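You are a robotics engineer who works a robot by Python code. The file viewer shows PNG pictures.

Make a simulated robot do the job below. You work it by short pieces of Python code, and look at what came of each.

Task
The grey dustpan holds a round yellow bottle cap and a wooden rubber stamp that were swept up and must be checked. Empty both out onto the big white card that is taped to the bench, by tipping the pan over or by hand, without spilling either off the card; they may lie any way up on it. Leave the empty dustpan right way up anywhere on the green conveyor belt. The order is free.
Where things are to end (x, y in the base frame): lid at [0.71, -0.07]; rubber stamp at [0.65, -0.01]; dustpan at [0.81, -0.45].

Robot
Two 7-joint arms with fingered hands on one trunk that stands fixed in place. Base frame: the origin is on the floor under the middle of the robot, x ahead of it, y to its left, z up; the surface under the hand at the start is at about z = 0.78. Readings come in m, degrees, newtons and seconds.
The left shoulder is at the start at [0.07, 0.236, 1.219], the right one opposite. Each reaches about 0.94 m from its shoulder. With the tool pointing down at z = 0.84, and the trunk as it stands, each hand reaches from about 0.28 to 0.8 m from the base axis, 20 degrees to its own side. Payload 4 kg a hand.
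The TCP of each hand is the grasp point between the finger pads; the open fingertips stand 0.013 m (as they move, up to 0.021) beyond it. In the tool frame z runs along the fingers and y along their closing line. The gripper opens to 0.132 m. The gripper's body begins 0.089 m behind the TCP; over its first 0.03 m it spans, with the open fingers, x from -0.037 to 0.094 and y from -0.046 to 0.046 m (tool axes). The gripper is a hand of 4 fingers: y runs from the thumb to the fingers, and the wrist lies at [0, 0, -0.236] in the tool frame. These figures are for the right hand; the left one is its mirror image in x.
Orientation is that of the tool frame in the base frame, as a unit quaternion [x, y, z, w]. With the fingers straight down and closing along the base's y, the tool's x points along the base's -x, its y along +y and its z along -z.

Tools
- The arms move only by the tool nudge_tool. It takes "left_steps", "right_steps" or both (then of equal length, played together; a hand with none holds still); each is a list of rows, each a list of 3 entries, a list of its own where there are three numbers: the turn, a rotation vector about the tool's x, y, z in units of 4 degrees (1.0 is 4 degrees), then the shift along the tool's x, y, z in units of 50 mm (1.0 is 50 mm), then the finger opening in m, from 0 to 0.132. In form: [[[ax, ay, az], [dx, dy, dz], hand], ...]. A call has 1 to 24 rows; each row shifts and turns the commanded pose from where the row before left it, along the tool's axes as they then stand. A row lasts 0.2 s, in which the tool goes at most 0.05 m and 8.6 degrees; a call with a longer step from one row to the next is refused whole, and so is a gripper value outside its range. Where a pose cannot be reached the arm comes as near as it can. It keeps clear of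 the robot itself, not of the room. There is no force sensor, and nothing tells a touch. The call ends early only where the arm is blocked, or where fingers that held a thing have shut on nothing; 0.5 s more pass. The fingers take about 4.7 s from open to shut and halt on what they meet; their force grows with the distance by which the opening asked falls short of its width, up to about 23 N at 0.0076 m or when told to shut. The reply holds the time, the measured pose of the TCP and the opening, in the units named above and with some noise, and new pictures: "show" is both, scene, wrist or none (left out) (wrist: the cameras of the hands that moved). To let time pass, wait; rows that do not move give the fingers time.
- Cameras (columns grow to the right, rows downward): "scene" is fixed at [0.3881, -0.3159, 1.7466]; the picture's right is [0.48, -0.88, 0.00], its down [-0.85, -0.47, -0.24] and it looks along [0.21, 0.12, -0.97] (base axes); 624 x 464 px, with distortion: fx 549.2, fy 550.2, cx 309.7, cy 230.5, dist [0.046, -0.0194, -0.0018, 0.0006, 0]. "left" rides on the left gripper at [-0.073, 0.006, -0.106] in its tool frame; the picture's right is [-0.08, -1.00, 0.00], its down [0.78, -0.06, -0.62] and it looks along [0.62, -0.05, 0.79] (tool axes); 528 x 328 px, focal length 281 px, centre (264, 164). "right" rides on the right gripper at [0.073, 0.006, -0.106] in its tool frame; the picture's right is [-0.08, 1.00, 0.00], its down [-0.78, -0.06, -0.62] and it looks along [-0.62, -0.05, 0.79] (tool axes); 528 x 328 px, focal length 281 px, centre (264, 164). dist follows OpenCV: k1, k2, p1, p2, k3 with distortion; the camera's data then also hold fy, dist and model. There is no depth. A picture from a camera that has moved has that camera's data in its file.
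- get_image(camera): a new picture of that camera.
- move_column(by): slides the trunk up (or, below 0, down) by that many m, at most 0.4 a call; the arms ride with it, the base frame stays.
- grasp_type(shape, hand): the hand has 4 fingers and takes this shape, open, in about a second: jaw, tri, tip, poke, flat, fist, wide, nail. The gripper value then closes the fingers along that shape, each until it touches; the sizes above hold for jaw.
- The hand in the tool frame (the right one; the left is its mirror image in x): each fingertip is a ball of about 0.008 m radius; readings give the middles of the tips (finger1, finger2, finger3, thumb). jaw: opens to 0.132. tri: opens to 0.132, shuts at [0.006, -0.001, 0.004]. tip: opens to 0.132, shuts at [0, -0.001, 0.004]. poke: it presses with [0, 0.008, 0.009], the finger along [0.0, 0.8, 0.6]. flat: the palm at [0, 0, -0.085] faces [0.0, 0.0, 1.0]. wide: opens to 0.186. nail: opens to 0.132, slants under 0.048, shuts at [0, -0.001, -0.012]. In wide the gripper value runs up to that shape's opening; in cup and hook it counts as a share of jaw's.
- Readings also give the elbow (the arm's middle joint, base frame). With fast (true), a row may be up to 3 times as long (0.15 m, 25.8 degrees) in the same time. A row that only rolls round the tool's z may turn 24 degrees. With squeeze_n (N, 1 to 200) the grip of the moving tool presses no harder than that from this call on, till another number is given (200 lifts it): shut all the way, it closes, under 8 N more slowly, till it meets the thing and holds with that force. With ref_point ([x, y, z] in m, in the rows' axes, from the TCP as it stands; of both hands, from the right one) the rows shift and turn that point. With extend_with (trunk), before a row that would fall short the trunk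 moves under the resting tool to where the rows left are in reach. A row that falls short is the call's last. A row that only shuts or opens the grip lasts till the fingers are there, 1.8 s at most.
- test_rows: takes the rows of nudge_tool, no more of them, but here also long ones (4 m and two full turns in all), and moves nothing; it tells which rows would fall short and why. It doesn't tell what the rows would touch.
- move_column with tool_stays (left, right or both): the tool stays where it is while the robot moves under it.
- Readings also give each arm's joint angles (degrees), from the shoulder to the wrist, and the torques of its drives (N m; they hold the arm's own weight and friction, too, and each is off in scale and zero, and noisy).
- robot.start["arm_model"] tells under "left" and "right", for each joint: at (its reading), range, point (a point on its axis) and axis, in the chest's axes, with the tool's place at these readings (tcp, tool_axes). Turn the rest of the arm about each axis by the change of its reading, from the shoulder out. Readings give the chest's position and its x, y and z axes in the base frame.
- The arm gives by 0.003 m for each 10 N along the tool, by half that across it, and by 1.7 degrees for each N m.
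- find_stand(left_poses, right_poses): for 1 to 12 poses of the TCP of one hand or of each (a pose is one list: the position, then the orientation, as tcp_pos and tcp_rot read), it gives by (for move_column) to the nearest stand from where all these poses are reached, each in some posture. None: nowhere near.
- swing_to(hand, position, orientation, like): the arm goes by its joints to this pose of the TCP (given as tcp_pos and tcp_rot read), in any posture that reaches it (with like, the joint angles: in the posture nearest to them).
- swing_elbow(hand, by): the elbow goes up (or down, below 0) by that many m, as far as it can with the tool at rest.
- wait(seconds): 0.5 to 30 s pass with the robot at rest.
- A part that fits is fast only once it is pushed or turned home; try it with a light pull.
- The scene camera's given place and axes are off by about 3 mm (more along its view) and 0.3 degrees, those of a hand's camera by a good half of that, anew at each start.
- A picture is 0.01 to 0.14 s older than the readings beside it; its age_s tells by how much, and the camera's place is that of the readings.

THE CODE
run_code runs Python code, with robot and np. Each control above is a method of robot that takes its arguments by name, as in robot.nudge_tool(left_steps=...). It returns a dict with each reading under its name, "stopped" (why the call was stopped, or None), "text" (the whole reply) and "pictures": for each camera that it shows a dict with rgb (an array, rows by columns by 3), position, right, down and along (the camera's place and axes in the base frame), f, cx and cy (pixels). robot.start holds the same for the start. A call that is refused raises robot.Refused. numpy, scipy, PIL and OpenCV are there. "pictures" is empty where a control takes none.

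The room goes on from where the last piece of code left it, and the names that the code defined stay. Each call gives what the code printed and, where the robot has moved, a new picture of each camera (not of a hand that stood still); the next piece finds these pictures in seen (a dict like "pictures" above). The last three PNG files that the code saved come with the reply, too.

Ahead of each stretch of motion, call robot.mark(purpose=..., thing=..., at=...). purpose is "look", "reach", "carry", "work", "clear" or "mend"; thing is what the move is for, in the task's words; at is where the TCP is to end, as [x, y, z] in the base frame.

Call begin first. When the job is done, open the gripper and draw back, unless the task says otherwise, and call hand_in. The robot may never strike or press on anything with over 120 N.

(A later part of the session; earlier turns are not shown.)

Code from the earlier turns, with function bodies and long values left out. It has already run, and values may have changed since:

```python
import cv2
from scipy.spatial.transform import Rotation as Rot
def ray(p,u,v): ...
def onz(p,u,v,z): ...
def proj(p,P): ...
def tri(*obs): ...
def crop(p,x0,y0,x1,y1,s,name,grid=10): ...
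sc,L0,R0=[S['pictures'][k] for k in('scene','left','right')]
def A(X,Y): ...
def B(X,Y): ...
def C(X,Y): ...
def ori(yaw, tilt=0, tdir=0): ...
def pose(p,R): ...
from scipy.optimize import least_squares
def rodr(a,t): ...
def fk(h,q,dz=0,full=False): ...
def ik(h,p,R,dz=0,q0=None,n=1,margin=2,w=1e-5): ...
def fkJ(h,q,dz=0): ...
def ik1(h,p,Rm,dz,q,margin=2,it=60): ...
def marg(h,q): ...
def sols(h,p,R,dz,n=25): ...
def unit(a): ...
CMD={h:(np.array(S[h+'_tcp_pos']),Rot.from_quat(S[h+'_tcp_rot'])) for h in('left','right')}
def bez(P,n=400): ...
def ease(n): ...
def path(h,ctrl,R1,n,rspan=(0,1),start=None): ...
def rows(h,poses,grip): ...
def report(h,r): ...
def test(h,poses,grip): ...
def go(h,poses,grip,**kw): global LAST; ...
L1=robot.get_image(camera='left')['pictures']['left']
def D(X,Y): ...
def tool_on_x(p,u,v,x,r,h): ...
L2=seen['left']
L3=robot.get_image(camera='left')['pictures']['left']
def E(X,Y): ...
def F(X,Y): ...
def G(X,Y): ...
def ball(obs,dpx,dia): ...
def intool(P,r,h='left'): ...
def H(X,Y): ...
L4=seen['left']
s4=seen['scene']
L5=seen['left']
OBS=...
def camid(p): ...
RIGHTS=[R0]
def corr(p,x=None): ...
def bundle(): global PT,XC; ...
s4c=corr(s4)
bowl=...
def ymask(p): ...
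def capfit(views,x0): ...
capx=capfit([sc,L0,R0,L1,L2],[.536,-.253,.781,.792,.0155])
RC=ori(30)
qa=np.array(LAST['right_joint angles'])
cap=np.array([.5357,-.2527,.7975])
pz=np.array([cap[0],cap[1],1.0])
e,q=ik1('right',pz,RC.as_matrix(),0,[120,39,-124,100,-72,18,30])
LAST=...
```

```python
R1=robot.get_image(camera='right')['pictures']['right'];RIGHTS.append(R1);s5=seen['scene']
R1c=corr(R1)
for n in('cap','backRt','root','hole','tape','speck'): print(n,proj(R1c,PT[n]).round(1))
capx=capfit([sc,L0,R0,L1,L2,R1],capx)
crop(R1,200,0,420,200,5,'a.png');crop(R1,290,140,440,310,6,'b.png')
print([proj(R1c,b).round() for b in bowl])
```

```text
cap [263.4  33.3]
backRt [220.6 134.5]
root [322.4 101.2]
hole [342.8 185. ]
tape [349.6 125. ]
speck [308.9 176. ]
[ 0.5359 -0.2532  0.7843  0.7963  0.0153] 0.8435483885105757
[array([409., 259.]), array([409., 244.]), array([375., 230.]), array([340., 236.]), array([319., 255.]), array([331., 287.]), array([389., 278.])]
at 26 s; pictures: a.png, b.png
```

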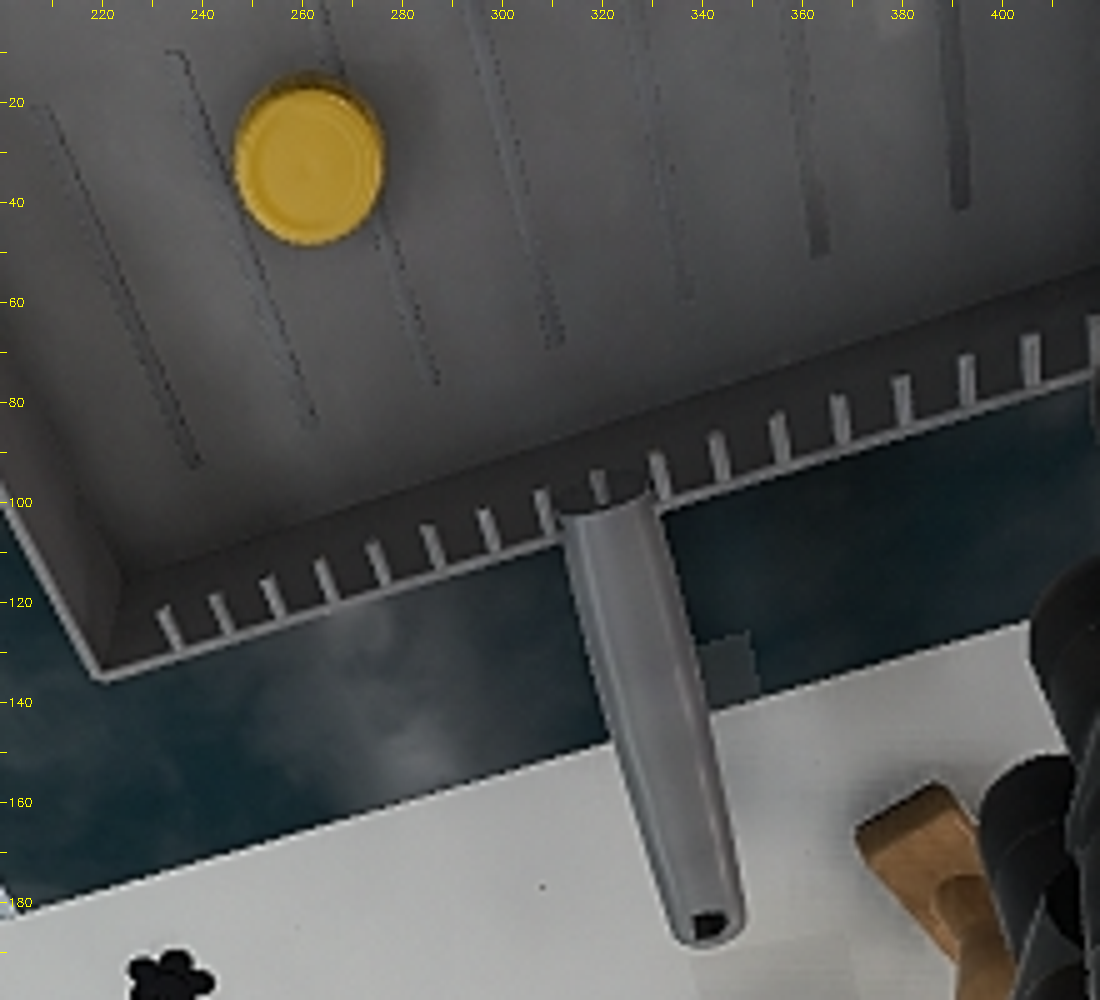

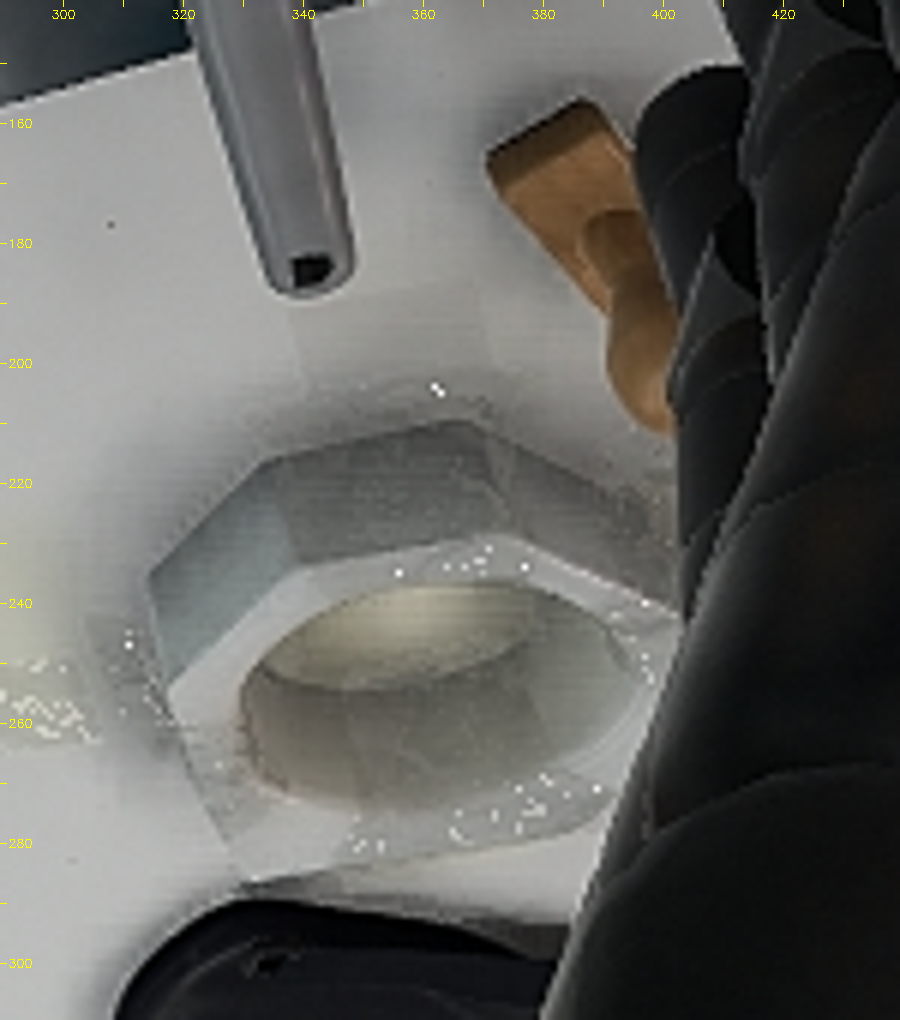

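```python
def I(X,Y): return (R1,200+X/5-.5,Y/5-.5)
OBS['cap'].append(I(310,166));OBS['backRt'].append(I(101,680));OBS['root'].append(I(608,509));OBS['hole'].append(I(709,925));OBS['tape'].append(I(750,632));OBS['speck'].append(I(542,887))
bundle();capx=capfit([sc,L0,R0,L1,L2,R1],capx)
cap=np.array([capx[0],capx[1],.7975])+RC.apply([0,.001,0])
P=path('right',[cap],RC,14)
if test('right',P+path('right',[[.536,-.253,.93],[.71,-.07,.93],[.71,-.07,.797]],ori(30,6,30),10,start=P[-1]),.048):
    robot.mark(purpose='reach',thing='yellow bottle cap',at=cap.round(4).tolist())
    r=go('right',P,.048)
```

```text
[[-0.0008  0.0014  0.004  -0.0054 -0.0013  0.0057]
 [ 0.0012  0.0011 -0.0025  0.     -0.001   0.0032]
 [ 0.0024  0.0022 -0.0005 -0.0016  0.0031  0.0009]] 0.5989123485506581
cap [ 0.5364 -0.2526  0.7967]
backLt [ 0.4802 -0.0819  0.8286]
backRt [ 0.6494 -0.2531  0.8316]
backLb [ 0.4814 -0.0812  0.7816]
lipL [ 0.3289 -0.2328  0.7813]
lipR [ 0.4989 -0.4028  0.7818]
rubL [ 0.3625 -0.2021  0.7857]
rubR [ 0.5299 -0.3698  0.7867]
wtL [ 0.3378 -0.2237  0.7853]
wtR [ 0.5074 -0.3942  0.7859]
root [ 0.5623 -0.1705  0.8331]
hole [ 0.6459 -0.0876  0.8423]
card [ 0.5528 -0.027   0.7805]
tape [ 0.5927 -0.098   0.7832]
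speck [ 0.693  -0.1003  0.7826]
[ 0.5366 -0.2528  0.7859  0.7981  0.0151] 0.687401068334261
every row is in reach
right fingertips at the last pose, as now bent (base frame): [[0.654, -0.017, 0.79], [0.674, -0.006, 0.792], [0.694, 0.006, 0.795], [0.748, -0.135, 0.793]]
stopped None t 28.8
right tcp_pos [0.5374, -0.2513, 0.7967]
right grip_width 0.0487
right fingertips [[0.0237, 0.0324, 0.0049], [-0.0009, 0.0322, 0.0051], [-0.0228, 0.0315, 0.0048], [0.0002, -0.0347, 0.004]]
right joint angles [99.7, 38.0, -124.9, 96.0, -60.4, 4.5, 26.8]
right joint torques [17.63, -1.86, 7.5, -1.45, 0.2, -0.09, -0.03]
right elbow [0.3602, -0.4282, 1.251]
pos err [ 0.0013  0.0006 -0.0008] rot err [0.11 0.03 0.13]
at 29 s; pictures: scene, right
```

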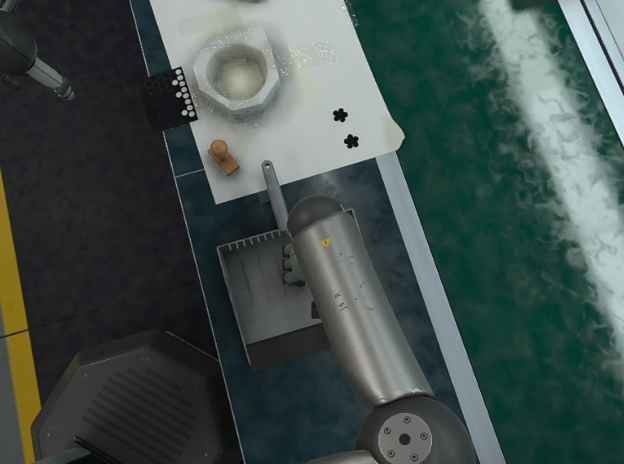

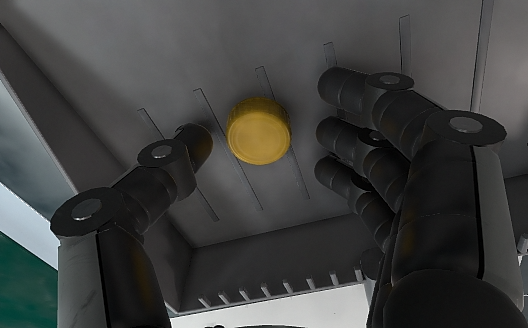

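```python
R2=robot.get_image(camera='right')['pictures']['right'];RIGHTS.append(R2)
capx=capfit([sc,L0,R0,L1,L2,R1,R2],capx);c2=capfit([R0,R1,R2],capx)
print(intool(capx[:3],LAST,'right'),intool(c2[:3],LAST,'right'))
Rr=Rot.from_quat(LAST['right_tcp_rot'])
for f in LAST['right_fingertips']:
    w=Rr.apply(f)+LAST['right_tcp_pos'];print(w.round(4),proj(corr(R2),w).round(1),proj(R2,w).round(1))
crop(R2,150,50,380,210,5,'a.png')
```

```text
[ 0.5359 -0.2525  0.7845  0.7974  0.015 ] 0.9634709893670536
[ 0.5367 -0.2519  0.783   0.7954  0.0154] 0.7441763538577434
[ 0.0019 -0.0004  0.0122] [ 0.0009 -0.0002  0.0137]
[ 0.5006 -0.2352  0.7919] [329.6  83.4] [336.6  88.7]
[ 0.522  -0.223   0.7917] [325.7 132.7] [332.  137.7]
[ 0.5413 -0.2126  0.792 ] [322.1 168.7] [327.9 173.3]
[ 0.5546 -0.2814  0.7926] [186.8 141.2] [192.6 146. ]
at 29 s; pictures: a.png
```

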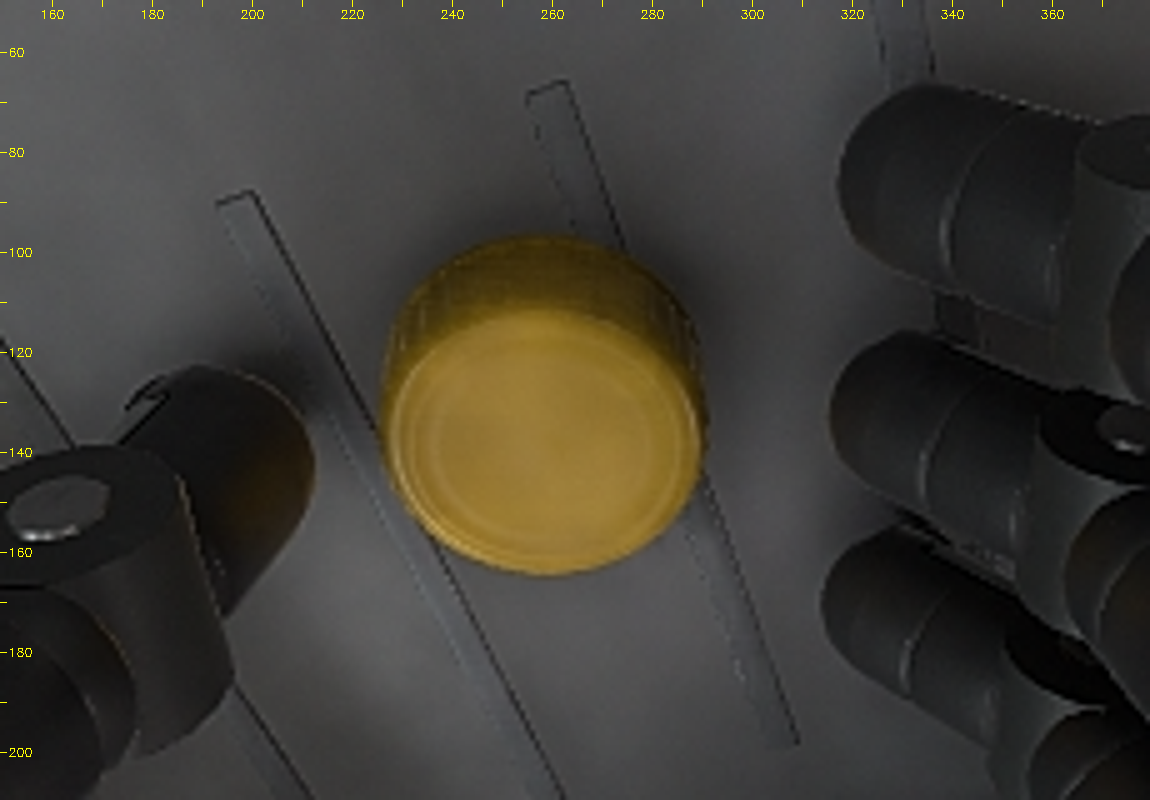

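```python
def enh(p):
    q=dict(p);q['rgb']=np.clip((p['rgb'].astype(float)-30)*3,0,255).astype('uint8');return q
crop(enh(R2),120,0,430,260,4,'a.png');crop(enh(R1),195,0,405,140,6,'b.png')
```

```text
at 29 s; pictures: a.png, b.png
```

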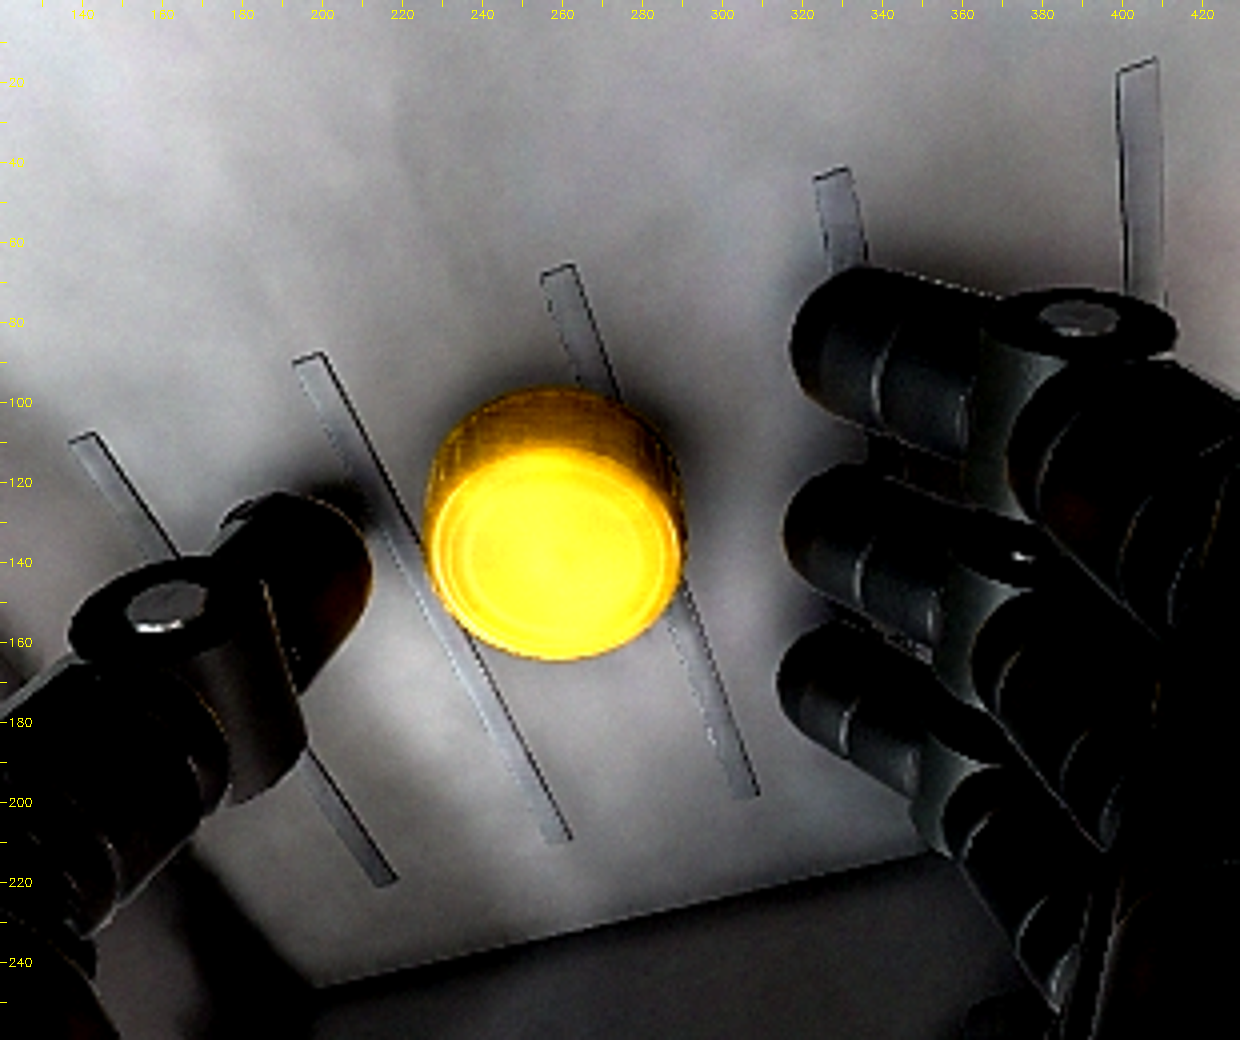

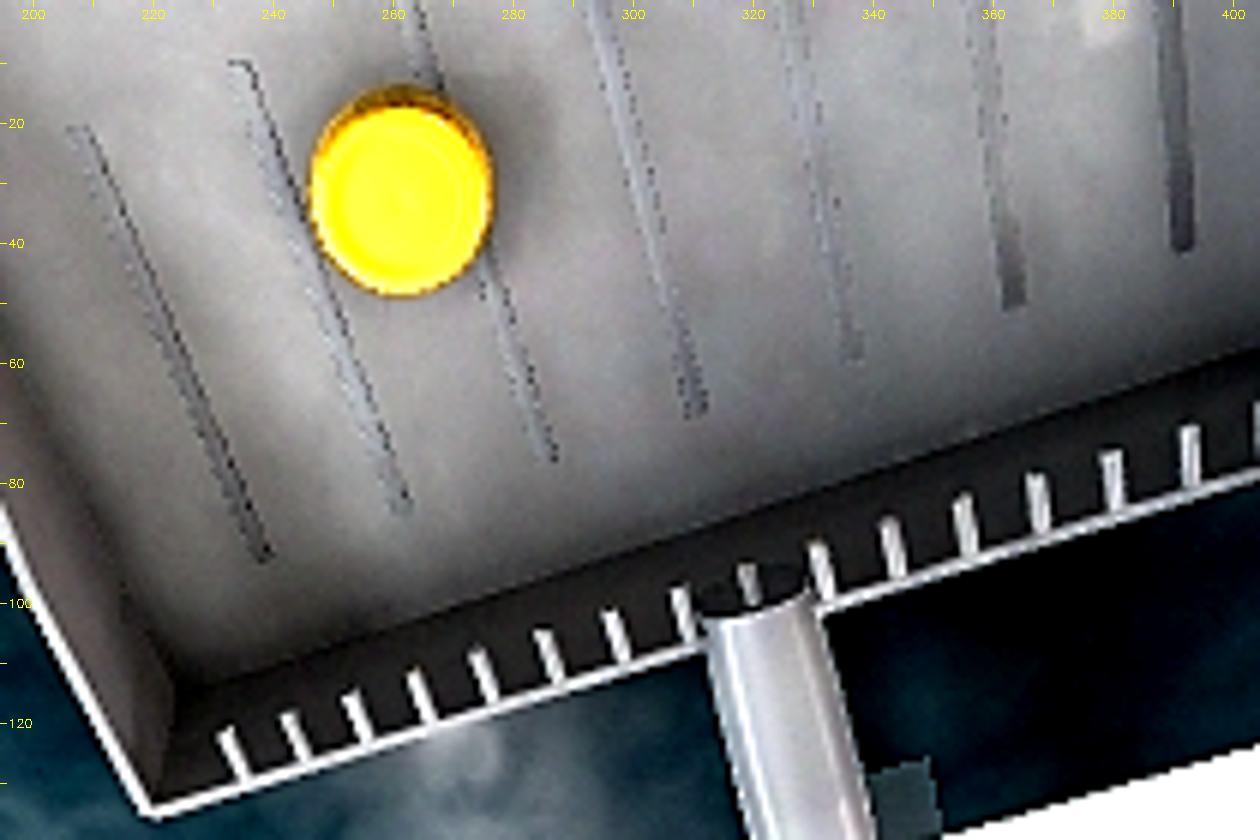

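```python
def J2(X,Y): return (R2,120+X/4-.5,Y/4-.5)
def J1(X,Y): return (R1,195+X/6-.5,Y/6-.5)
OBS.update(r1n=[J2(83,437),J1(78,127),C(375,150)],r2n=[J2(308,358),J1(238,63),C(477,45)],r1f=[J2(388,884),J1(265,559),C(574,372)],r2f=[J2(561,842),J1(404,513),C(674,289)],r3f=[J2(748,798),J1(549,464)],r3n=[J2(558,270),D(568,121),(L2,290+660/8-.5,440/8-.5)])
OBS['cap'].append(J2(556,556))
FIX=[((Rr.apply(f)+LAST['right_tcp_pos']),o) for f,o in zip(LAST['right_fingertips'],[J2(872,345),J2(855,534),J2(840,684),J2(292,571)])]
def bundle():
    global XC,PT
    names=list(OBS);X0=np.r_[np.zeros(18),np.concatenate([tri(*OBS[n])[0] for n in names])]
    sig=np.r_[.003,.003,.006,[np.radians(.3)]*3,[.0017]*3,[np.radians(.17)]*3,[.0017]*3,[np.radians(.17)]*3]
    def f(x):
        r=[x[:18]/sig]+[(proj(corr(p,x),w)-[u,v])/1.2 for w,(p,u,v) in FIX]
        for i,n in enumerate(names):
            for p,u,v in OBS[n]: r.append((proj(corr(p,x),x[18+3*i:21+3*i])-[u,v])/(.5 if 'dist' in p else .9))
        return np.concatenate(r)
    o=least_squares(f,X0,loss='soft_l1',x_scale=.003);XC=o.x[:18];PT=dict(zip(names,o.x[18:].reshape(-1,3)))
    print(XC.reshape(3,6).round(4),np.sqrt((o.fun**2).mean()))
    for n in names: print(n,PT[n].round(4))
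bundle()
capx=capfit([sc,L0,R0,L1,L2,R1,R2],capx);c2=capfit([R0,R1,R2],capx)
print(intool(PT['cap'],LAST,'right'),intool(c2[:3],LAST,'right'))
```

```text
[[-0.0002  0.0014  0.0041 -0.006   0.0002  0.0056]
 [ 0.0031  0.0006 -0.0022  0.0002 -0.0005  0.0033]
 [-0.001   0.0015  0.001  -0.0015  0.006   0.0041]] 0.6328528184924769
cap [ 0.5369 -0.2547  0.7961]
backLt [ 0.4806 -0.0838  0.8282]
backRt [ 0.6501 -0.2551  0.8304]
backLb [ 0.482  -0.0831  0.7812]
lipL [ 0.3293 -0.2348  0.7807]
lipR [ 0.4994 -0.4049  0.7813]
rubL [ 0.3629 -0.2041  0.7852]
rubR [ 0.5303 -0.3719  0.7862]
wtL [ 0.3382 -0.2257  0.7848]
wtR [ 0.5078 -0.3963  0.7854]
root [ 0.5628 -0.1726  0.8326]
hole [ 0.6463 -0.0896  0.8418]
card [ 0.5532 -0.029   0.7799]
tape [ 0.5932 -0.0999  0.7827]
speck [ 0.6934 -0.1023  0.782 ]
r1n [ 0.5526 -0.3089  0.7844]
r2n [ 0.531  -0.2878  0.7863]
r1f [ 0.6125 -0.2496  0.7845]
r2f [ 0.5919 -0.2283  0.7842]
r3f [ 0.5707 -0.2072  0.7845]
r3n [ 0.5105 -0.2669  0.7853]
[ 0.5368 -0.255   0.7842  0.7965  0.0151] 0.7775806777712367
[ 0.5376 -0.2546  0.7826  0.7948  0.0153] 0.7629094071865855
[ 0.0021 -0.0027  0.0006] [ 0.0015 -0.003   0.0141]
at 29 s; pictures: none, as the robot has not moved
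```

```python
capg=cap+RC.apply([.0015,-.0015,.0003])
r=go('right',[(capg,RC),(capg,RC)],[.04,.02],squeeze_n=9)
```

```text
stopped None t 29.9
right tcp_pos [0.5363, -0.2537, 0.7977]
right grip_width 0.0332
right fingertips [[0.024, 0.0223, 0.0041], [-0.0005, 0.0249, 0.0054], [-0.0227, 0.0224, 0.0047], [-0.0007, -0.0216, 0.0016]]
right joint angles [99.6, 38.4, -124.9, 96.2, -60.4, 4.4, 26.6]
right joint torques [19.15, -1.72, 7.8, -1.54, -0.06, -0.05, -0.06]
right elbow [0.3579, -0.4296, 1.2507]
pos err [0.0007 0.0002 0.0005] rot err [0.11 0.03 0.13]
at 30 s; pictures: scene, right
```

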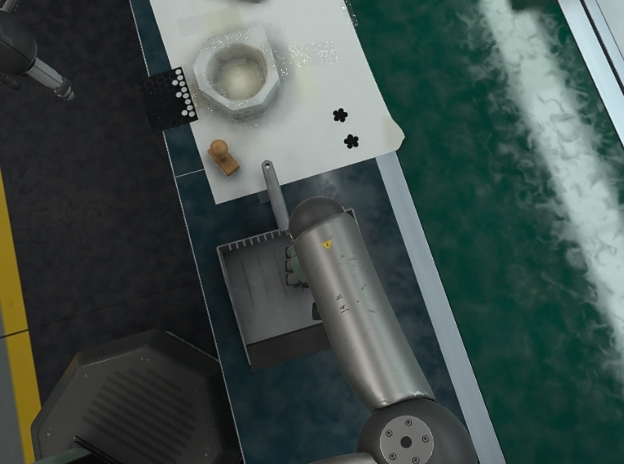

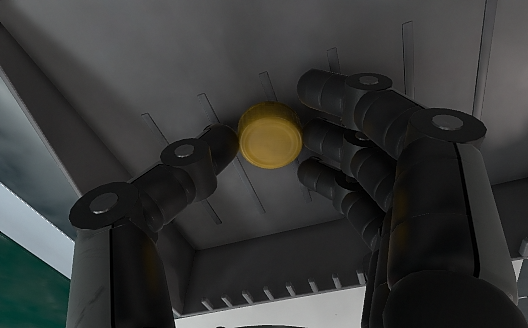

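```python
putC=np.array([.711,-.072,.797]);RC2=ori(30,6,30)
robot.mark(purpose='carry',thing='yellow bottle cap',at=putC.tolist())
r=go('right',[(capg+[0,0,z],RC) for z in(0.001,.005,.013,.025,.04)],.02)
```

```text
stopped None t 31.4
right tcp_pos [0.5345, -0.2544, 0.8364]
right grip_width 0.0261
right fingertips [[0.0232, 0.0195, 0.0048], [0.0, 0.0239, 0.0056], [-0.0231, 0.0195, 0.0035], [0.0, -0.0226, 0.0029]]
right joint angles [103.8, 40.1, -123.1, 99.3, -64.4, 6.4, 27.6]
right joint torques [18.1, -3.31, 8.42, -2.23, -0.01, 0.12, -0.07]
right elbow [0.3504, -0.4397, 1.268]
pos err [-0.0011 -0.0005 -0.0008] rot err [0.11 0.03 0.02]
at 31 s; pictures: scene, right
```

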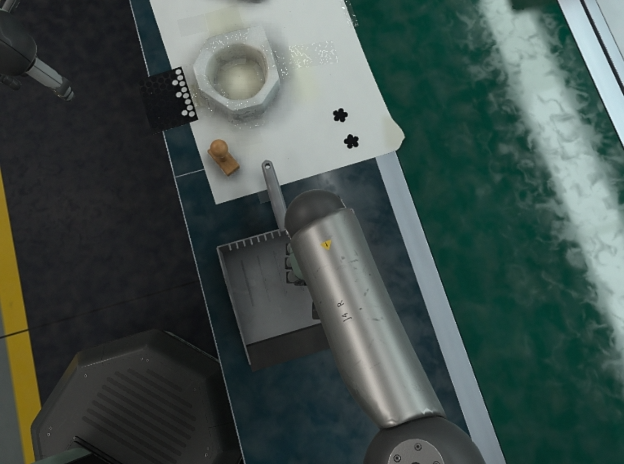

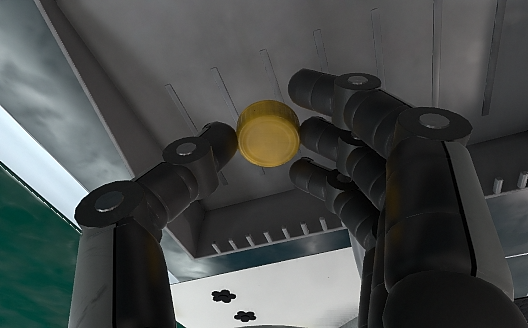

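```python
def handpts(w):
    out=[]
    for x,s in((.023,1),(0,1),(-.023,1),(0,-1)):
        ch=np.array([[x,s*(w/2+.009),.005],[x,s*(.027+w*.33),-.016],[x,s*.055,-.05],[x,s*.038,-.09]])
        for a,b in zip(ch[:-1],ch[1:]): out+=list(np.linspace(a,b,5))
    return np.array(out+[[.085,0,-.098]])
obst={'handle':(np.linspace([.563,-.172,.826],[.649,-.086,.836],20),.011),'back':(np.linspace(PT['backLt'],PT['backRt'],30),.008),
 'bowl':(np.vstack([np.linspace(a,b,10)+[0,0,dz] for a,b in zip(bowl[1:4],bowl[2:5]) for dz in(0,-.02,-.04)]),0),'stamp':(np.linspace([.63,-.003,.80],[.63,-.003,.847],6),.022)}
def clear(P,w):
    hp=handpts(w);return {k:round(min(np.linalg.norm((R.apply(hp)+p)[:,None]-o[None],axis=2).min() for p,R in P)-rad-.011,3) for k,(o,rad) in obst.items()}
ctrl=[[.536,-.254,.93],[.715,-.08,.93],[.712,-.072,.90],putC]
print(clear(path('right',ctrl,RC2,60,rspan=(0,.7)),.03),clear([(putC,RC2)],.05))
P=path('right',ctrl,RC2,16,rspan=(0,.7))
if test('right',P,.02) and min(clear(P,.03).values())>.008:
    r=go('right',P,.02)
```

```text
{'handle': np.float64(0.014), 'back': np.float64(0.033), 'bowl': np.float64(0.021), 'stamp': np.float64(0.013)} {'handle': np.float64(0.025), 'back': np.float64(0.079), 'bowl': np.float64(0.02), 'stamp': np.float64(0.013)}
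every row is in reach
right fingertips at the last pose, as now bent (base frame): [[0.682, -0.067, 0.79], [0.7, -0.051, 0.791], [0.722, -0.044, 0.795], [0.723, -0.091, 0.794]]
stopped None t 35.0
right tcp_pos [0.7127, -0.0693, 0.7969]
right grip_width 0.0261
right fingertips [[0.0232, 0.0195, 0.0048], [0.0, 0.0239, 0.0056], [-0.0231, 0.0195, 0.0035], [0.0, -0.0226, 0.0029]]
right joint angles [89.1, -4.5, -130.2, 34.9, -56.9, 29.4, 20.6]
right joint torques [23.39, -0.22, 3.36, -5.37, -0.15, -0.15, -0.14]
right elbow [0.4134, -0.1854, 1.1935]
pos err [ 0.0017  0.0027 -0.0001] rot err [-0.16  0.38 -0.06]
at 35 s; pictures: scene, right
```

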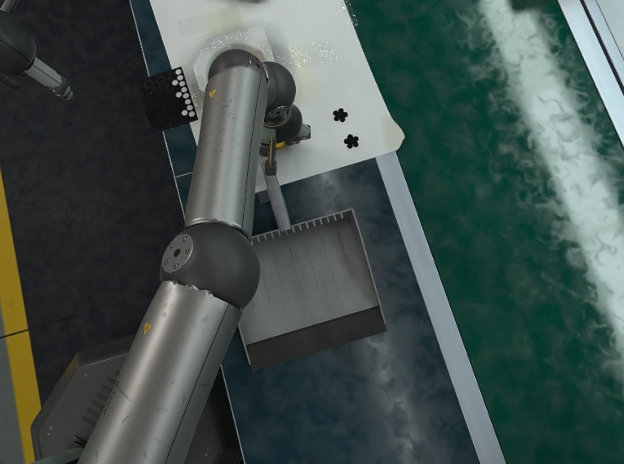

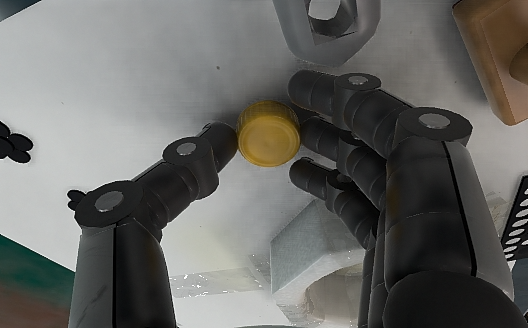

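```python
R3=seen['right'];RIGHTS.append(R3);s6=seen['scene']
crop(L4,400,130,528,290,6,'a.png');crop(s6,370,130,520,464,3,'b.png')
u45=unit(45);m45=unit(-45)
for z in(.77,.78,.79):
    print(z,'belt edge',[round(onz(corr(p),u,v,z)@m45,4) for p,u,v in[(s6,396,153),(s6,504,462),(R0,353,179),(R0,123,0),(R1,49,0),(R1,180,190)]],'inner',[round(onz(corr(p),u,v,z)@m45,4) for p,u,v in[(s6,376,157),(s6,477,462),(R0,370,165),(R0,177,0),(R1,91,0),(R1,203,182)]])
for th,c1 in((135,(.83,-.485)),(140,(.838,-.475)),(135,(.84,-.475))):
  for tilt in(-4,0,3):
    g=np.array([*c1,.835])+.15*unit(45+th);row=[]
    for dz,up in((0,0),(0,.06),(-.06,0)):
        e,q=ik1('right',g+[0,0,up],ori(45+th,tilt,225+th).as_matrix(),dz,[95,25,-130,40,-56,28,-140],it=200,margin=1);row.append((round(float(e),4),q.round().astype(int).tolist()))
    print(th,g.round(3),tilt,*row)
```

```text
0.77 belt edge [np.float64(0.7612), np.float64(0.7573), np.float64(0.7613), np.float64(0.7601), np.float64(0.76), np.float64(0.7689)] inner [np.float64(0.7228), np.float64(0.7151), np.float64(0.7213), np.float64(0.7181), np.float64(0.7189), np.float64(0.7255)]
0.78 belt edge [np.float64(0.7585), np.float64(0.7546), np.float64(0.7575), np.float64(0.7562), np.float64(0.7533), np.float64(0.7619)] inner [np.float64(0.7205), np.float64(0.7129), np.float64(0.7185), np.float64(0.7154), np.float64(0.7135), np.float64(0.7198)]
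0.79 belt edge [np.float64(0.7558), np.float64(0.7519), np.float64(0.7536), np.float64(0.7524), np.float64(0.7466), np.float64(0.755)] inner [np.float64(0.7181), np.float64(0.7106), np.float64(0.7156), np.float64(0.7126), np.float64(0.708), np.float64(0.7142)]
135 [ 0.68  -0.485  0.835] -4 (0.0137, [86, 20, -146, 14, -66, 53, -171]) (0.0121, [97, 24, -146, 27, -69, 49, -171]) (0.0121, [97, 24, -146, 27, -69, 49, -171])
135 [ 0.68  -0.485  0.835] 0 (0.0002, [89, 23, -146, 21, -61, 51, -167]) (0.0003, [97, 24, -146, 26, -67, 50, -171]) (0.0003, [97, 24, -146, 26, -67, 50, -171])
135 [ 0.68  -0.485  0.835] 3 (0.0, [96, 30, -142, 38, -55, 39, -161]) (0.0, [103, 31, -143, 41, -61, 40, -163]) (0.0, [103, 31, -143, 41, -61, 40, -163])
140 [ 0.689 -0.488  0.835] -4 (0.0165, [90, 23, -146, 23, -60, 49, -171]) (0.0181, [99, 26, -146, 32, -64, 46, -171]) (0.0181, [99, 26, -146, 32, -64, 46, -171])
140 [ 0.689 -0.488  0.835] 0 (0.005, [89, 23, -146, 21, -59, 50, -171]) (0.0066, [99, 26, -146, 31, -63, 47, -171]) (0.0066, [99, 26, -146, 31, -63, 47, -171])
140 [ 0.689 -0.488  0.835] 3 (0.0, [94, 28, -146, 33, -53, 45, -165]) (0.0001, [101, 28, -146, 36, -59, 45, -168]) (0.0001, [101, 28, -146, 36, -59, 45, -168])
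135 [ 0.69  -0.475  0.835] -4 (0.0174, [86, 19, -146, 13, -65, 54, -171]) (0.0156, [93, 20, -146, 16, -73, 53, -171]) (0.0156, [93, 20, -146, 16, -73, 53, -171])
135 [ 0.69  -0.475  0.835] 0 (0.0035, [87, 20, -146, 17, -61, 52, -168]) (0.0029, [95, 22, -146, 21, -68, 51, -171]) (0.0029, [95, 22, -146, 21, -68, 51, -171])
135 [ 0.69  -0.475  0.835] 3 (0.0, [94, 28, -143, 34, -55, 42, -160]) (0.0, [102, 28, -144, 38, -61, 43, -163]) (0.0, [102, 28, -144, 38, -61, 43, -163])
at 35 s; pictures: a.png, b.png
```

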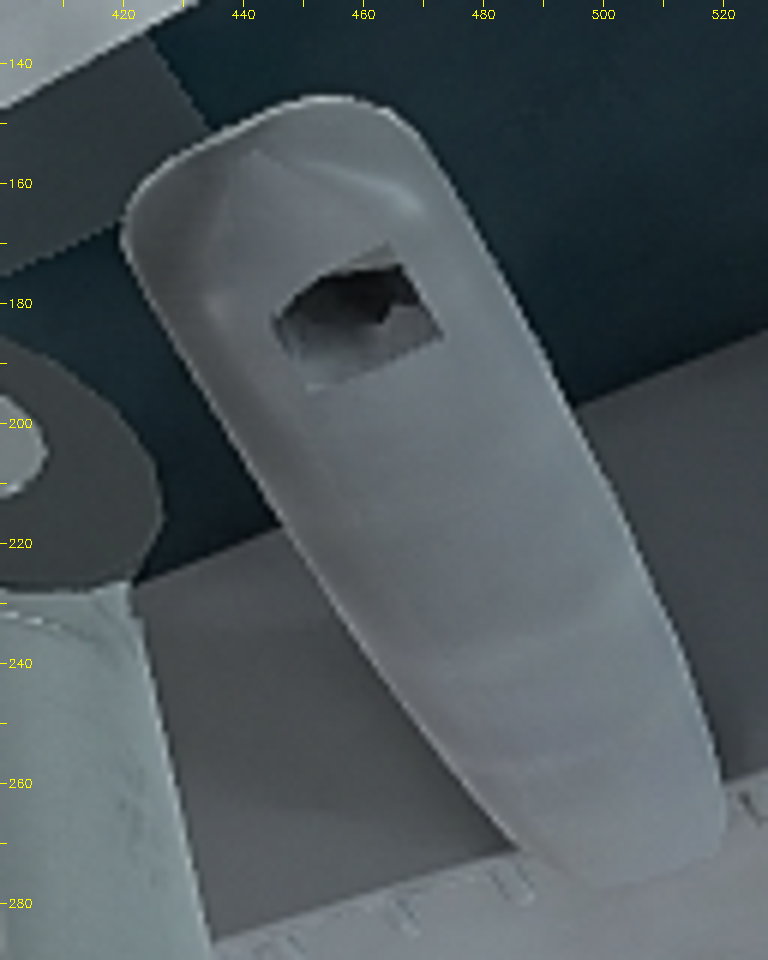

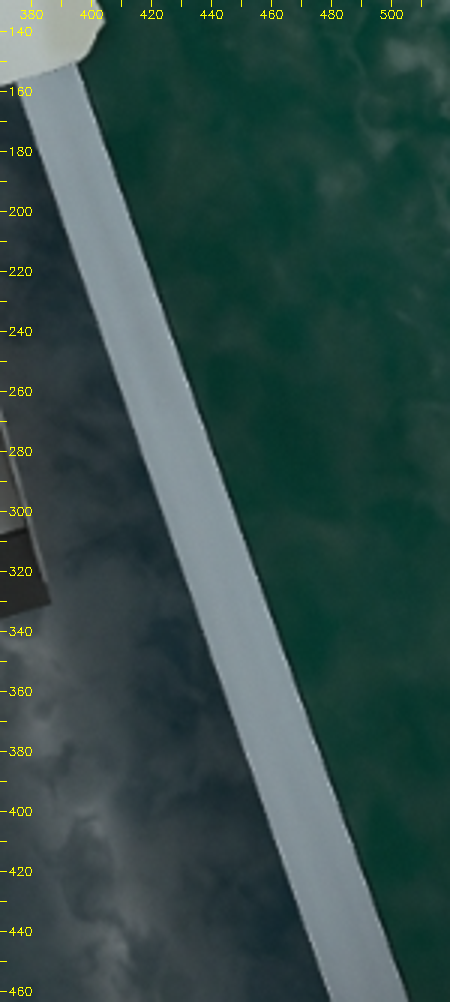

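```python
def K4(X,Y): return (L4,400+X/6-.5,130+Y/6-.5)
hroot=PT['root'];hd=PT['hole']-hroot;hd/=np.linalg.norm(hd);hl=np.cross([0,0,1],hd);hl/=np.linalg.norm(hl);hn=np.cross(hd,hl);print(hd,np.degrees(np.arcsin(hd[2])),np.degrees(np.arctan2(hd[1],hd[0])))
sil=[I(588,645),I(694,625),I(612,740),I(712,712),C(1062,362),C(1165,268),C(1112,470),C(1200,320),K4(280,524),K4(577,410),K4(420,735),K4(672,605),H(503,500),H(678,400),H(590,620),H(740,530),B(437,100),B(540,55),B(385,5),B(515,5),A(368,330),A(436,330)]
lines=[]
for p,u,v in sil:
    o,d=ray(corr(p),u,v);o=o-hroot;o2=np.array([o@hl,o@hn]);d2=np.array([d@hl,d@hn]);t=-(o2+[0,.007])@d2/(d2@d2);n=np.array([-d2[1],d2[0]])/np.linalg.norm(d2)
    if n@(o2+[0,.007])<0:n=-n
    lines.append((n,n@o2));print(round((o+t*d)@hd,3),n.round(2),round(n@o2,4))
for rr in(.002,.004,.006):
    o=least_squares(lambda x:[1e3*(n@[x[0],-x[2]]+abs(n[0])*(x[1]-rr)+abs(n[1])*(x[2]-rr)+rr-h) for n,h in lines],[0,.01,.007]);print(rr,o.x.round(4),o.fun.std())
a=sc['rgb'][20:190,410:480].astype('float32').mean(2);b=s6['rgb'][20:190,410:480].astype('float32').mean(2)
print(cv2.phaseCorrelate(a,b),np.corrcoef(a.ravel(),b.ravel())[0,1])
crop(R3,250,0,400,90,7,'a.png')
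```

```text
[0.7071553  0.70276989 0.07775515] 4.45954304826853 44.82178902113294
0.034 [-1.   -0.01] 0.0121
0.036 [1.  0.1] 0.0112
0.06 [-1.   -0.01] 0.0124
0.059 [1.   0.09] 0.0109
0.043 [-0.97 -0.22] 0.0139
0.035 [0.96 0.29] 0.0099
0.079 [-0.98 -0.21] 0.0183
0.052 [0.96 0.29] 0.0099
0.085 [1.   0.03] 0.0121
0.088 [-0.97  0.23] 0.0089
0.037 [1.   0.04] 0.0124
0.051 [-0.97  0.24] 0.0096
0.063 [ 1.   -0.08] 0.013
0.067 [-0.96  0.26] 0.0106
0.026 [ 1.   -0.08] 0.0126
0.033 [-0.97  0.26] 0.0099
0.024 [ 0.99 -0.15] 0.0131
0.019 [-0.98  0.21] 0.0094
0.051 [ 0.99 -0.15] 0.0133
0.033 [-0.98  0.21] 0.0091
0.039 [ 1.   -0.01] 0.0115
0.032 [-1.    0.04] 0.0109
0.002 [0.0001 0.011  0.0116] 1.0541741056682272
0.004 [0.     0.0113 0.0118] 0.999923000625545
0.006 [-0.      0.0115  0.0119] 0.9697117385208895
((0.016873057050474927, -0.04146297621947781), 1.0042494140289449) 0.9913897168005124
at 35 s; pictures: a.png
```

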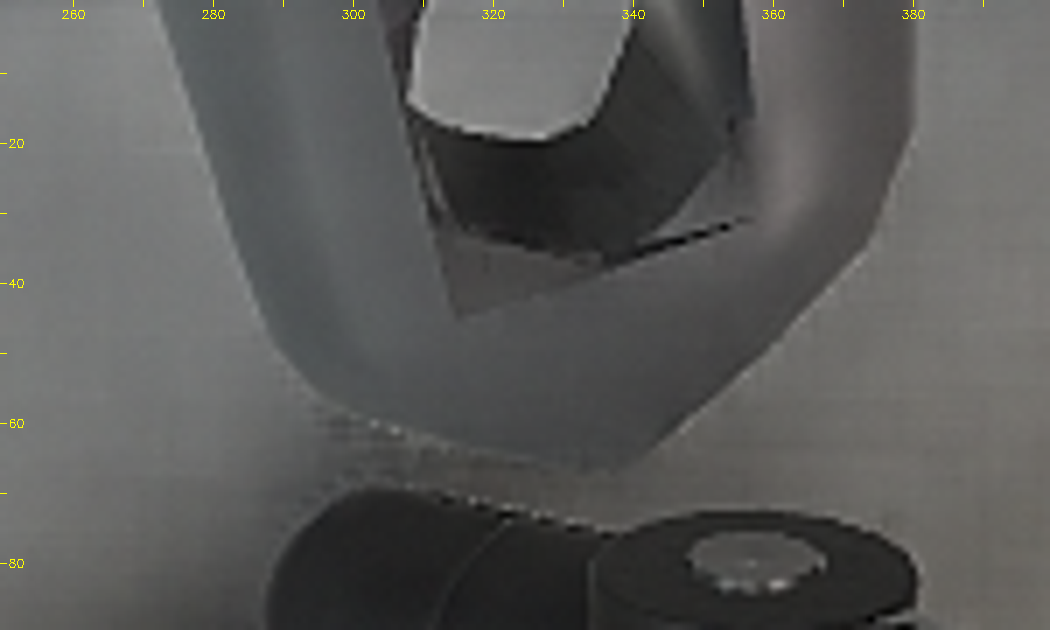

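```python
q=dict(R2);q['rgb']=np.clip((R2['rgb'].astype(float)-10)*4,0,255).astype('uint8')
crop(q,330,230,410,305,12,'a.png')
for dz in(0,.007,.014,.02): print(dz,proj(corr(R2),hroot-[0,0,dz]).round(1),proj(corr(R2),hroot-.011*hl-[0,0,dz]).round(1))
q=dict(R0);q['rgb']=np.clip((R0['rgb'].astype(float)-20)*4,0,255).astype('uint8')
crop(q,445,10,510,70,12,'b.png')
for dz in(0,.007,.014,.02): print(dz,proj(corr(R0),hroot-[0,0,dz]).round(1),proj(corr(R0),hroot-.011*hl-[0,0,dz]).round(1))
```

```text
0 [388.2 280.8] [365.3 284.8]
0.007 [383.4 267.8] [361.4 271.8]
0.014 [378.8 255.7] [357.7 259.8]
0.02 [375.2 246.1] [354.8 250.1]
0 [478.9  40.1] [469.  48.]
0.007 [475.1  38.4] [465.4  46.2]
0.014 [471.4  36.7] [462.   44.5]
0.02 [468.4  35.4] [459.1  43. ]
at 35 s; pictures: a.png, b.png
```

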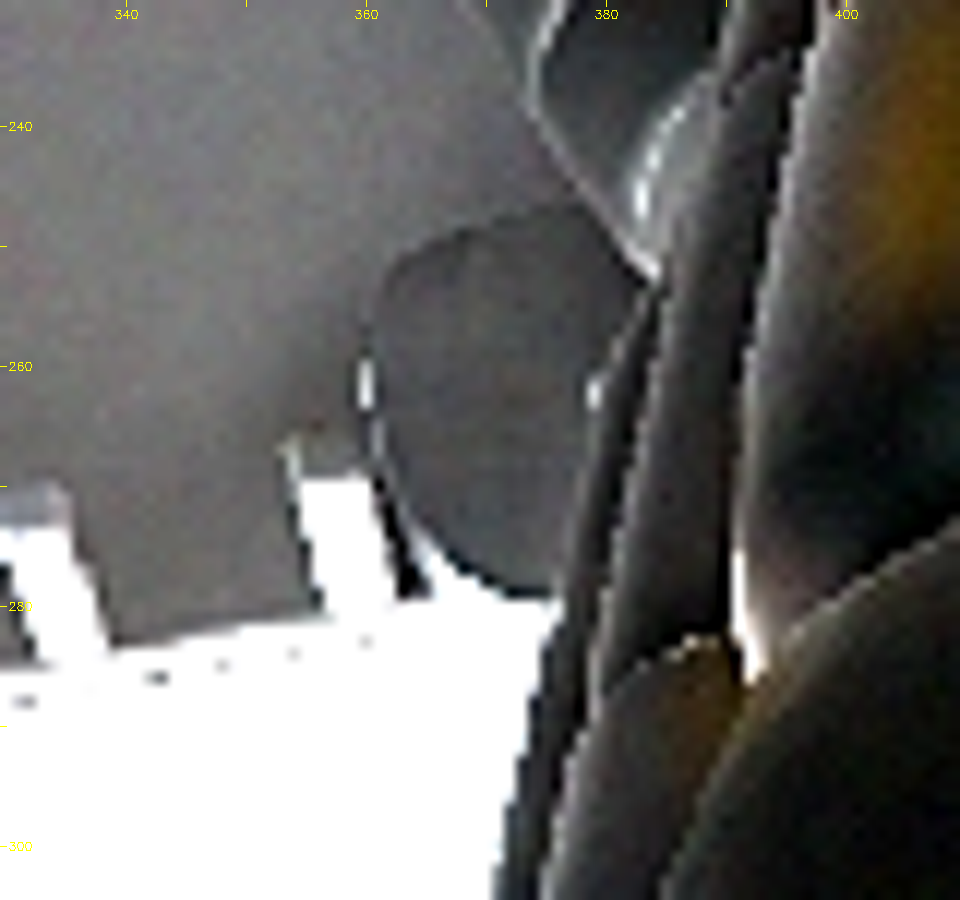

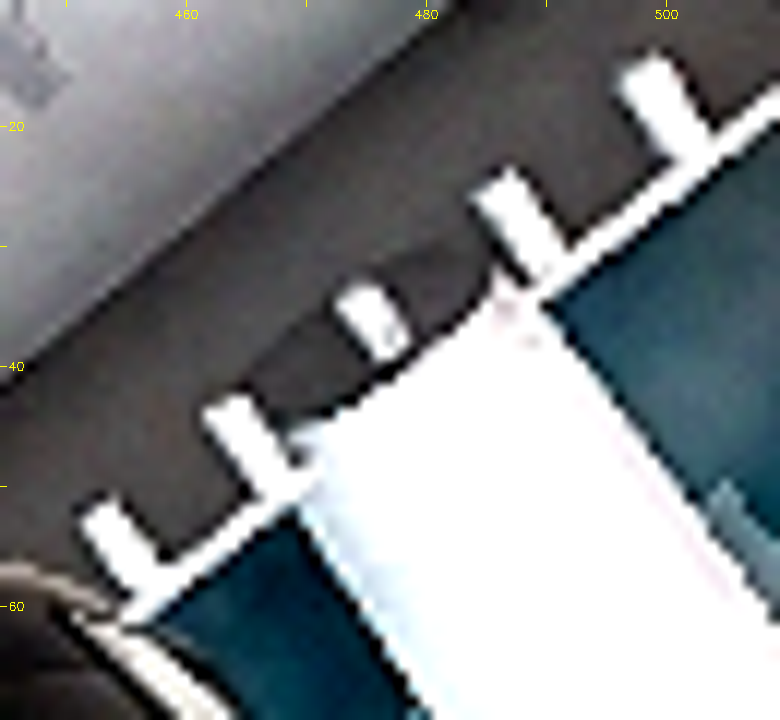

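```python
RH=ori(44.8,3,45)
gH=hroot+hd*.046-hn*.0102-RH.apply([0,0,.0042])+[0,.0005,.0005];print(gH)
P=path('right',[[.706,-.075,.90],[.69,-.08,.92],gH+[-.003,-.003,.11],gH+[-.003,-.003,.06],gH],RH,16,rspan=(.2,.8))
fine=path('right',[[.706,-.075,.90],[.69,-.08,.92],gH+[-.003,-.003,.11],gH+[-.003,-.003,.06],gH],RH,80,rspan=(.2,.8))
print(clear(fine,.05),[p.round(3).tolist() for p,_ in P[:6]])
if test('right',P,.05) and min(clear(fine,.05).values())>.007:
    robot.mark(purpose='clear',thing='yellow bottle cap',at=putC.tolist())
    r=go('right',[CMD['right']],.046)
    robot.mark(purpose='reach',thing='dustpan',at=gH.round(4).tolist())
    r=go('right',P,[.046]*5+[.056]*11)
```

```text
[ 0.59574945 -0.13933862  0.83072861]
{'handle': np.float64(0.012), 'back': np.float64(0.001), 'bowl': np.float64(0.02), 'stamp': np.float64(0.013)} [[0.711, -0.072, 0.804], [0.71, -0.073, 0.814], [0.709, -0.073, 0.828], [0.706, -0.075, 0.845], [0.701, -0.077, 0.864], [0.692, -0.082, 0.883]]
every row is in reach
right fingertips at the last pose, as now bent (base frame): [[0.567, -0.142, 0.824], [0.579, -0.123, 0.825], [0.599, -0.11, 0.828], [0.612, -0.155, 0.828]]
at 35 s; pictures: scene
```

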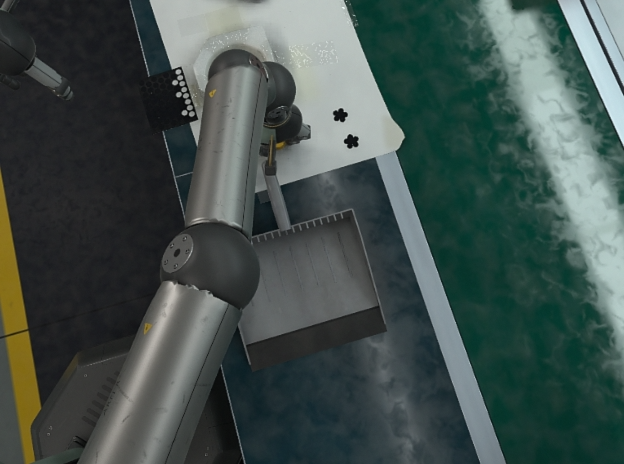

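```python
obst['back']=(obst['back'][0],.002)
ctrl=[[.706,-.075,.90],[.69,-.08,.92],gH+[0,0,.11],gH+[0,0,.06],gH]
P=path('right',ctrl,RH,16,rspan=(.2,.8));fine=path('right',ctrl,RH,80,rspan=(.2,.8));print(clear(fine,.05))
if test('right',P,.05) and min(clear(fine,.05).values())>.005:
    robot.mark(purpose='clear',thing='yellow bottle cap',at=putC.tolist())
    r=go('right',[CMD['right']],.046)
    robot.mark(purpose='reach',thing='dustpan',at=gH.round(4).tolist())
    r=go('right',P,[.046]*5+[.056]*11)
```

```text
{'handle': np.float64(0.012), 'back': np.float64(0.007), 'bowl': np.float64(0.02), 'stamp': np.float64(0.013)}
every row is in reach
right fingertips at the last pose, as now bent (base frame): [[0.566, -0.143, 0.825], [0.579, -0.123, 0.825], [0.599, -0.11, 0.828], [0.612, -0.156, 0.828]]
stopped None t 36.4
right tcp_pos [0.7111, -0.0722, 0.7975]
right grip_width 0.0461
right fingertips [[0.0233, 0.0339, 0.005], [0.0, 0.0311, 0.0063], [-0.0234, 0.0297, 0.0058], [0.0003, -0.0319, 0.0041]]
right joint angles [89.1, -4.4, -130.2, 34.9, -56.9, 29.5, 20.5]
right joint torques [23.37, -2.07, 3.74, -4.85, 0.21, 0.27, -0.07]
right elbow [0.4133, -0.1856, 1.1907]
pos err [ 0.0001 -0.0002  0.0005] rot err [-0.16  0.38 -0.06]
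stopped None t 39.9
right tcp_pos [0.5962, -0.1407, 0.8306]
right grip_width 0.0543
right fingertips [[0.023, 0.035, 0.0064], [-0.0005, 0.036, 0.0056], [-0.0232, 0.0361, 0.0054], [-0.0003, -0.0372, 0.0037]]
right joint angles [100.8, 21.7, -122.3, 84.4, -59.7, 11.4, 18.7]
right joint torques [21.67, -1.03, 8.01, -2.89, 0.19, -0.05, -0.05]
right elbow [0.4013, -0.3393, 1.2631]
pos err [ 0.0005 -0.0014 -0.0001] rot err [-0.08 -0.14  0.01]
at 40 s; pictures: scene, right
```

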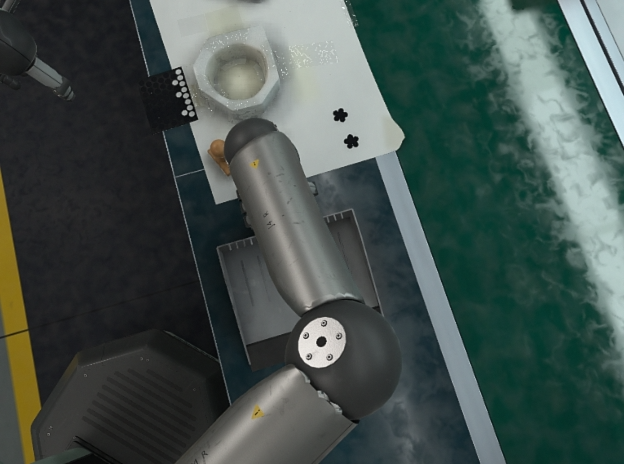

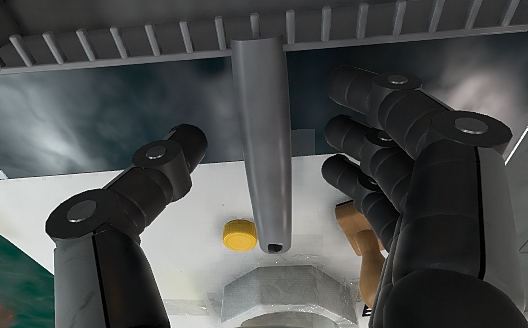

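```python
R4=robot.get_image(camera='right')['pictures']['right'];RIGHTS.append(R4);hH=LAST
print(proj(corr(R4),PT['root']),proj(corr(R4),PT['hole']),proj(corr(R4),PT['tape']))
crop(R4,200,10,340,270,4,'a.png')
```

```text
[255.22372752  37.18875147] [274.36910829 250.5619297 ] [314.09799627 127.40922552]
at 40 s; pictures: a.png
```

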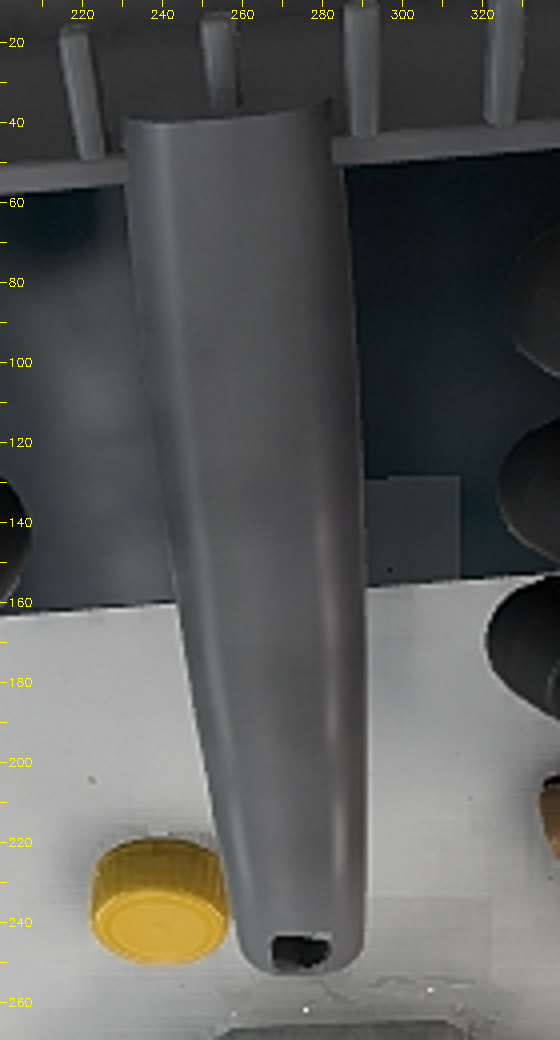

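```python
print('cap at',onz(corr(R4),239.5,239.5,.794))
gH2=gH+[0,0,-.0008]
r=go('right',[(gH2,RH)]*3,[.045,0,0],squeeze_n=200)
```

```text
cap at [ 0.70895153 -0.07129445  0.794     ]
stopped None t 42.7
right tcp_pos [0.5968, -0.1394, 0.8287]
right grip_width 0.0185
right fingertips [[0.0234, 0.0178, 0.005], [-0.0004, 0.0164, 0.0052], [-0.0234, 0.0167, 0.0049], [-0.0004, -0.0169, 0.0027]]
right joint angles [100.6, 21.6, -122.3, 84.3, -59.7, 11.3, 18.8]
right joint torques [21.45, -1.78, 8.23, -3.37, -0.03, 0.12, -0.05]
right elbow [0.3989, -0.3412, 1.2634]
pos err [ 0.0011 -0.0001 -0.0012] rot err [-0.01  0.02 -0.13]
at 43 s; pictures: scene, right
```

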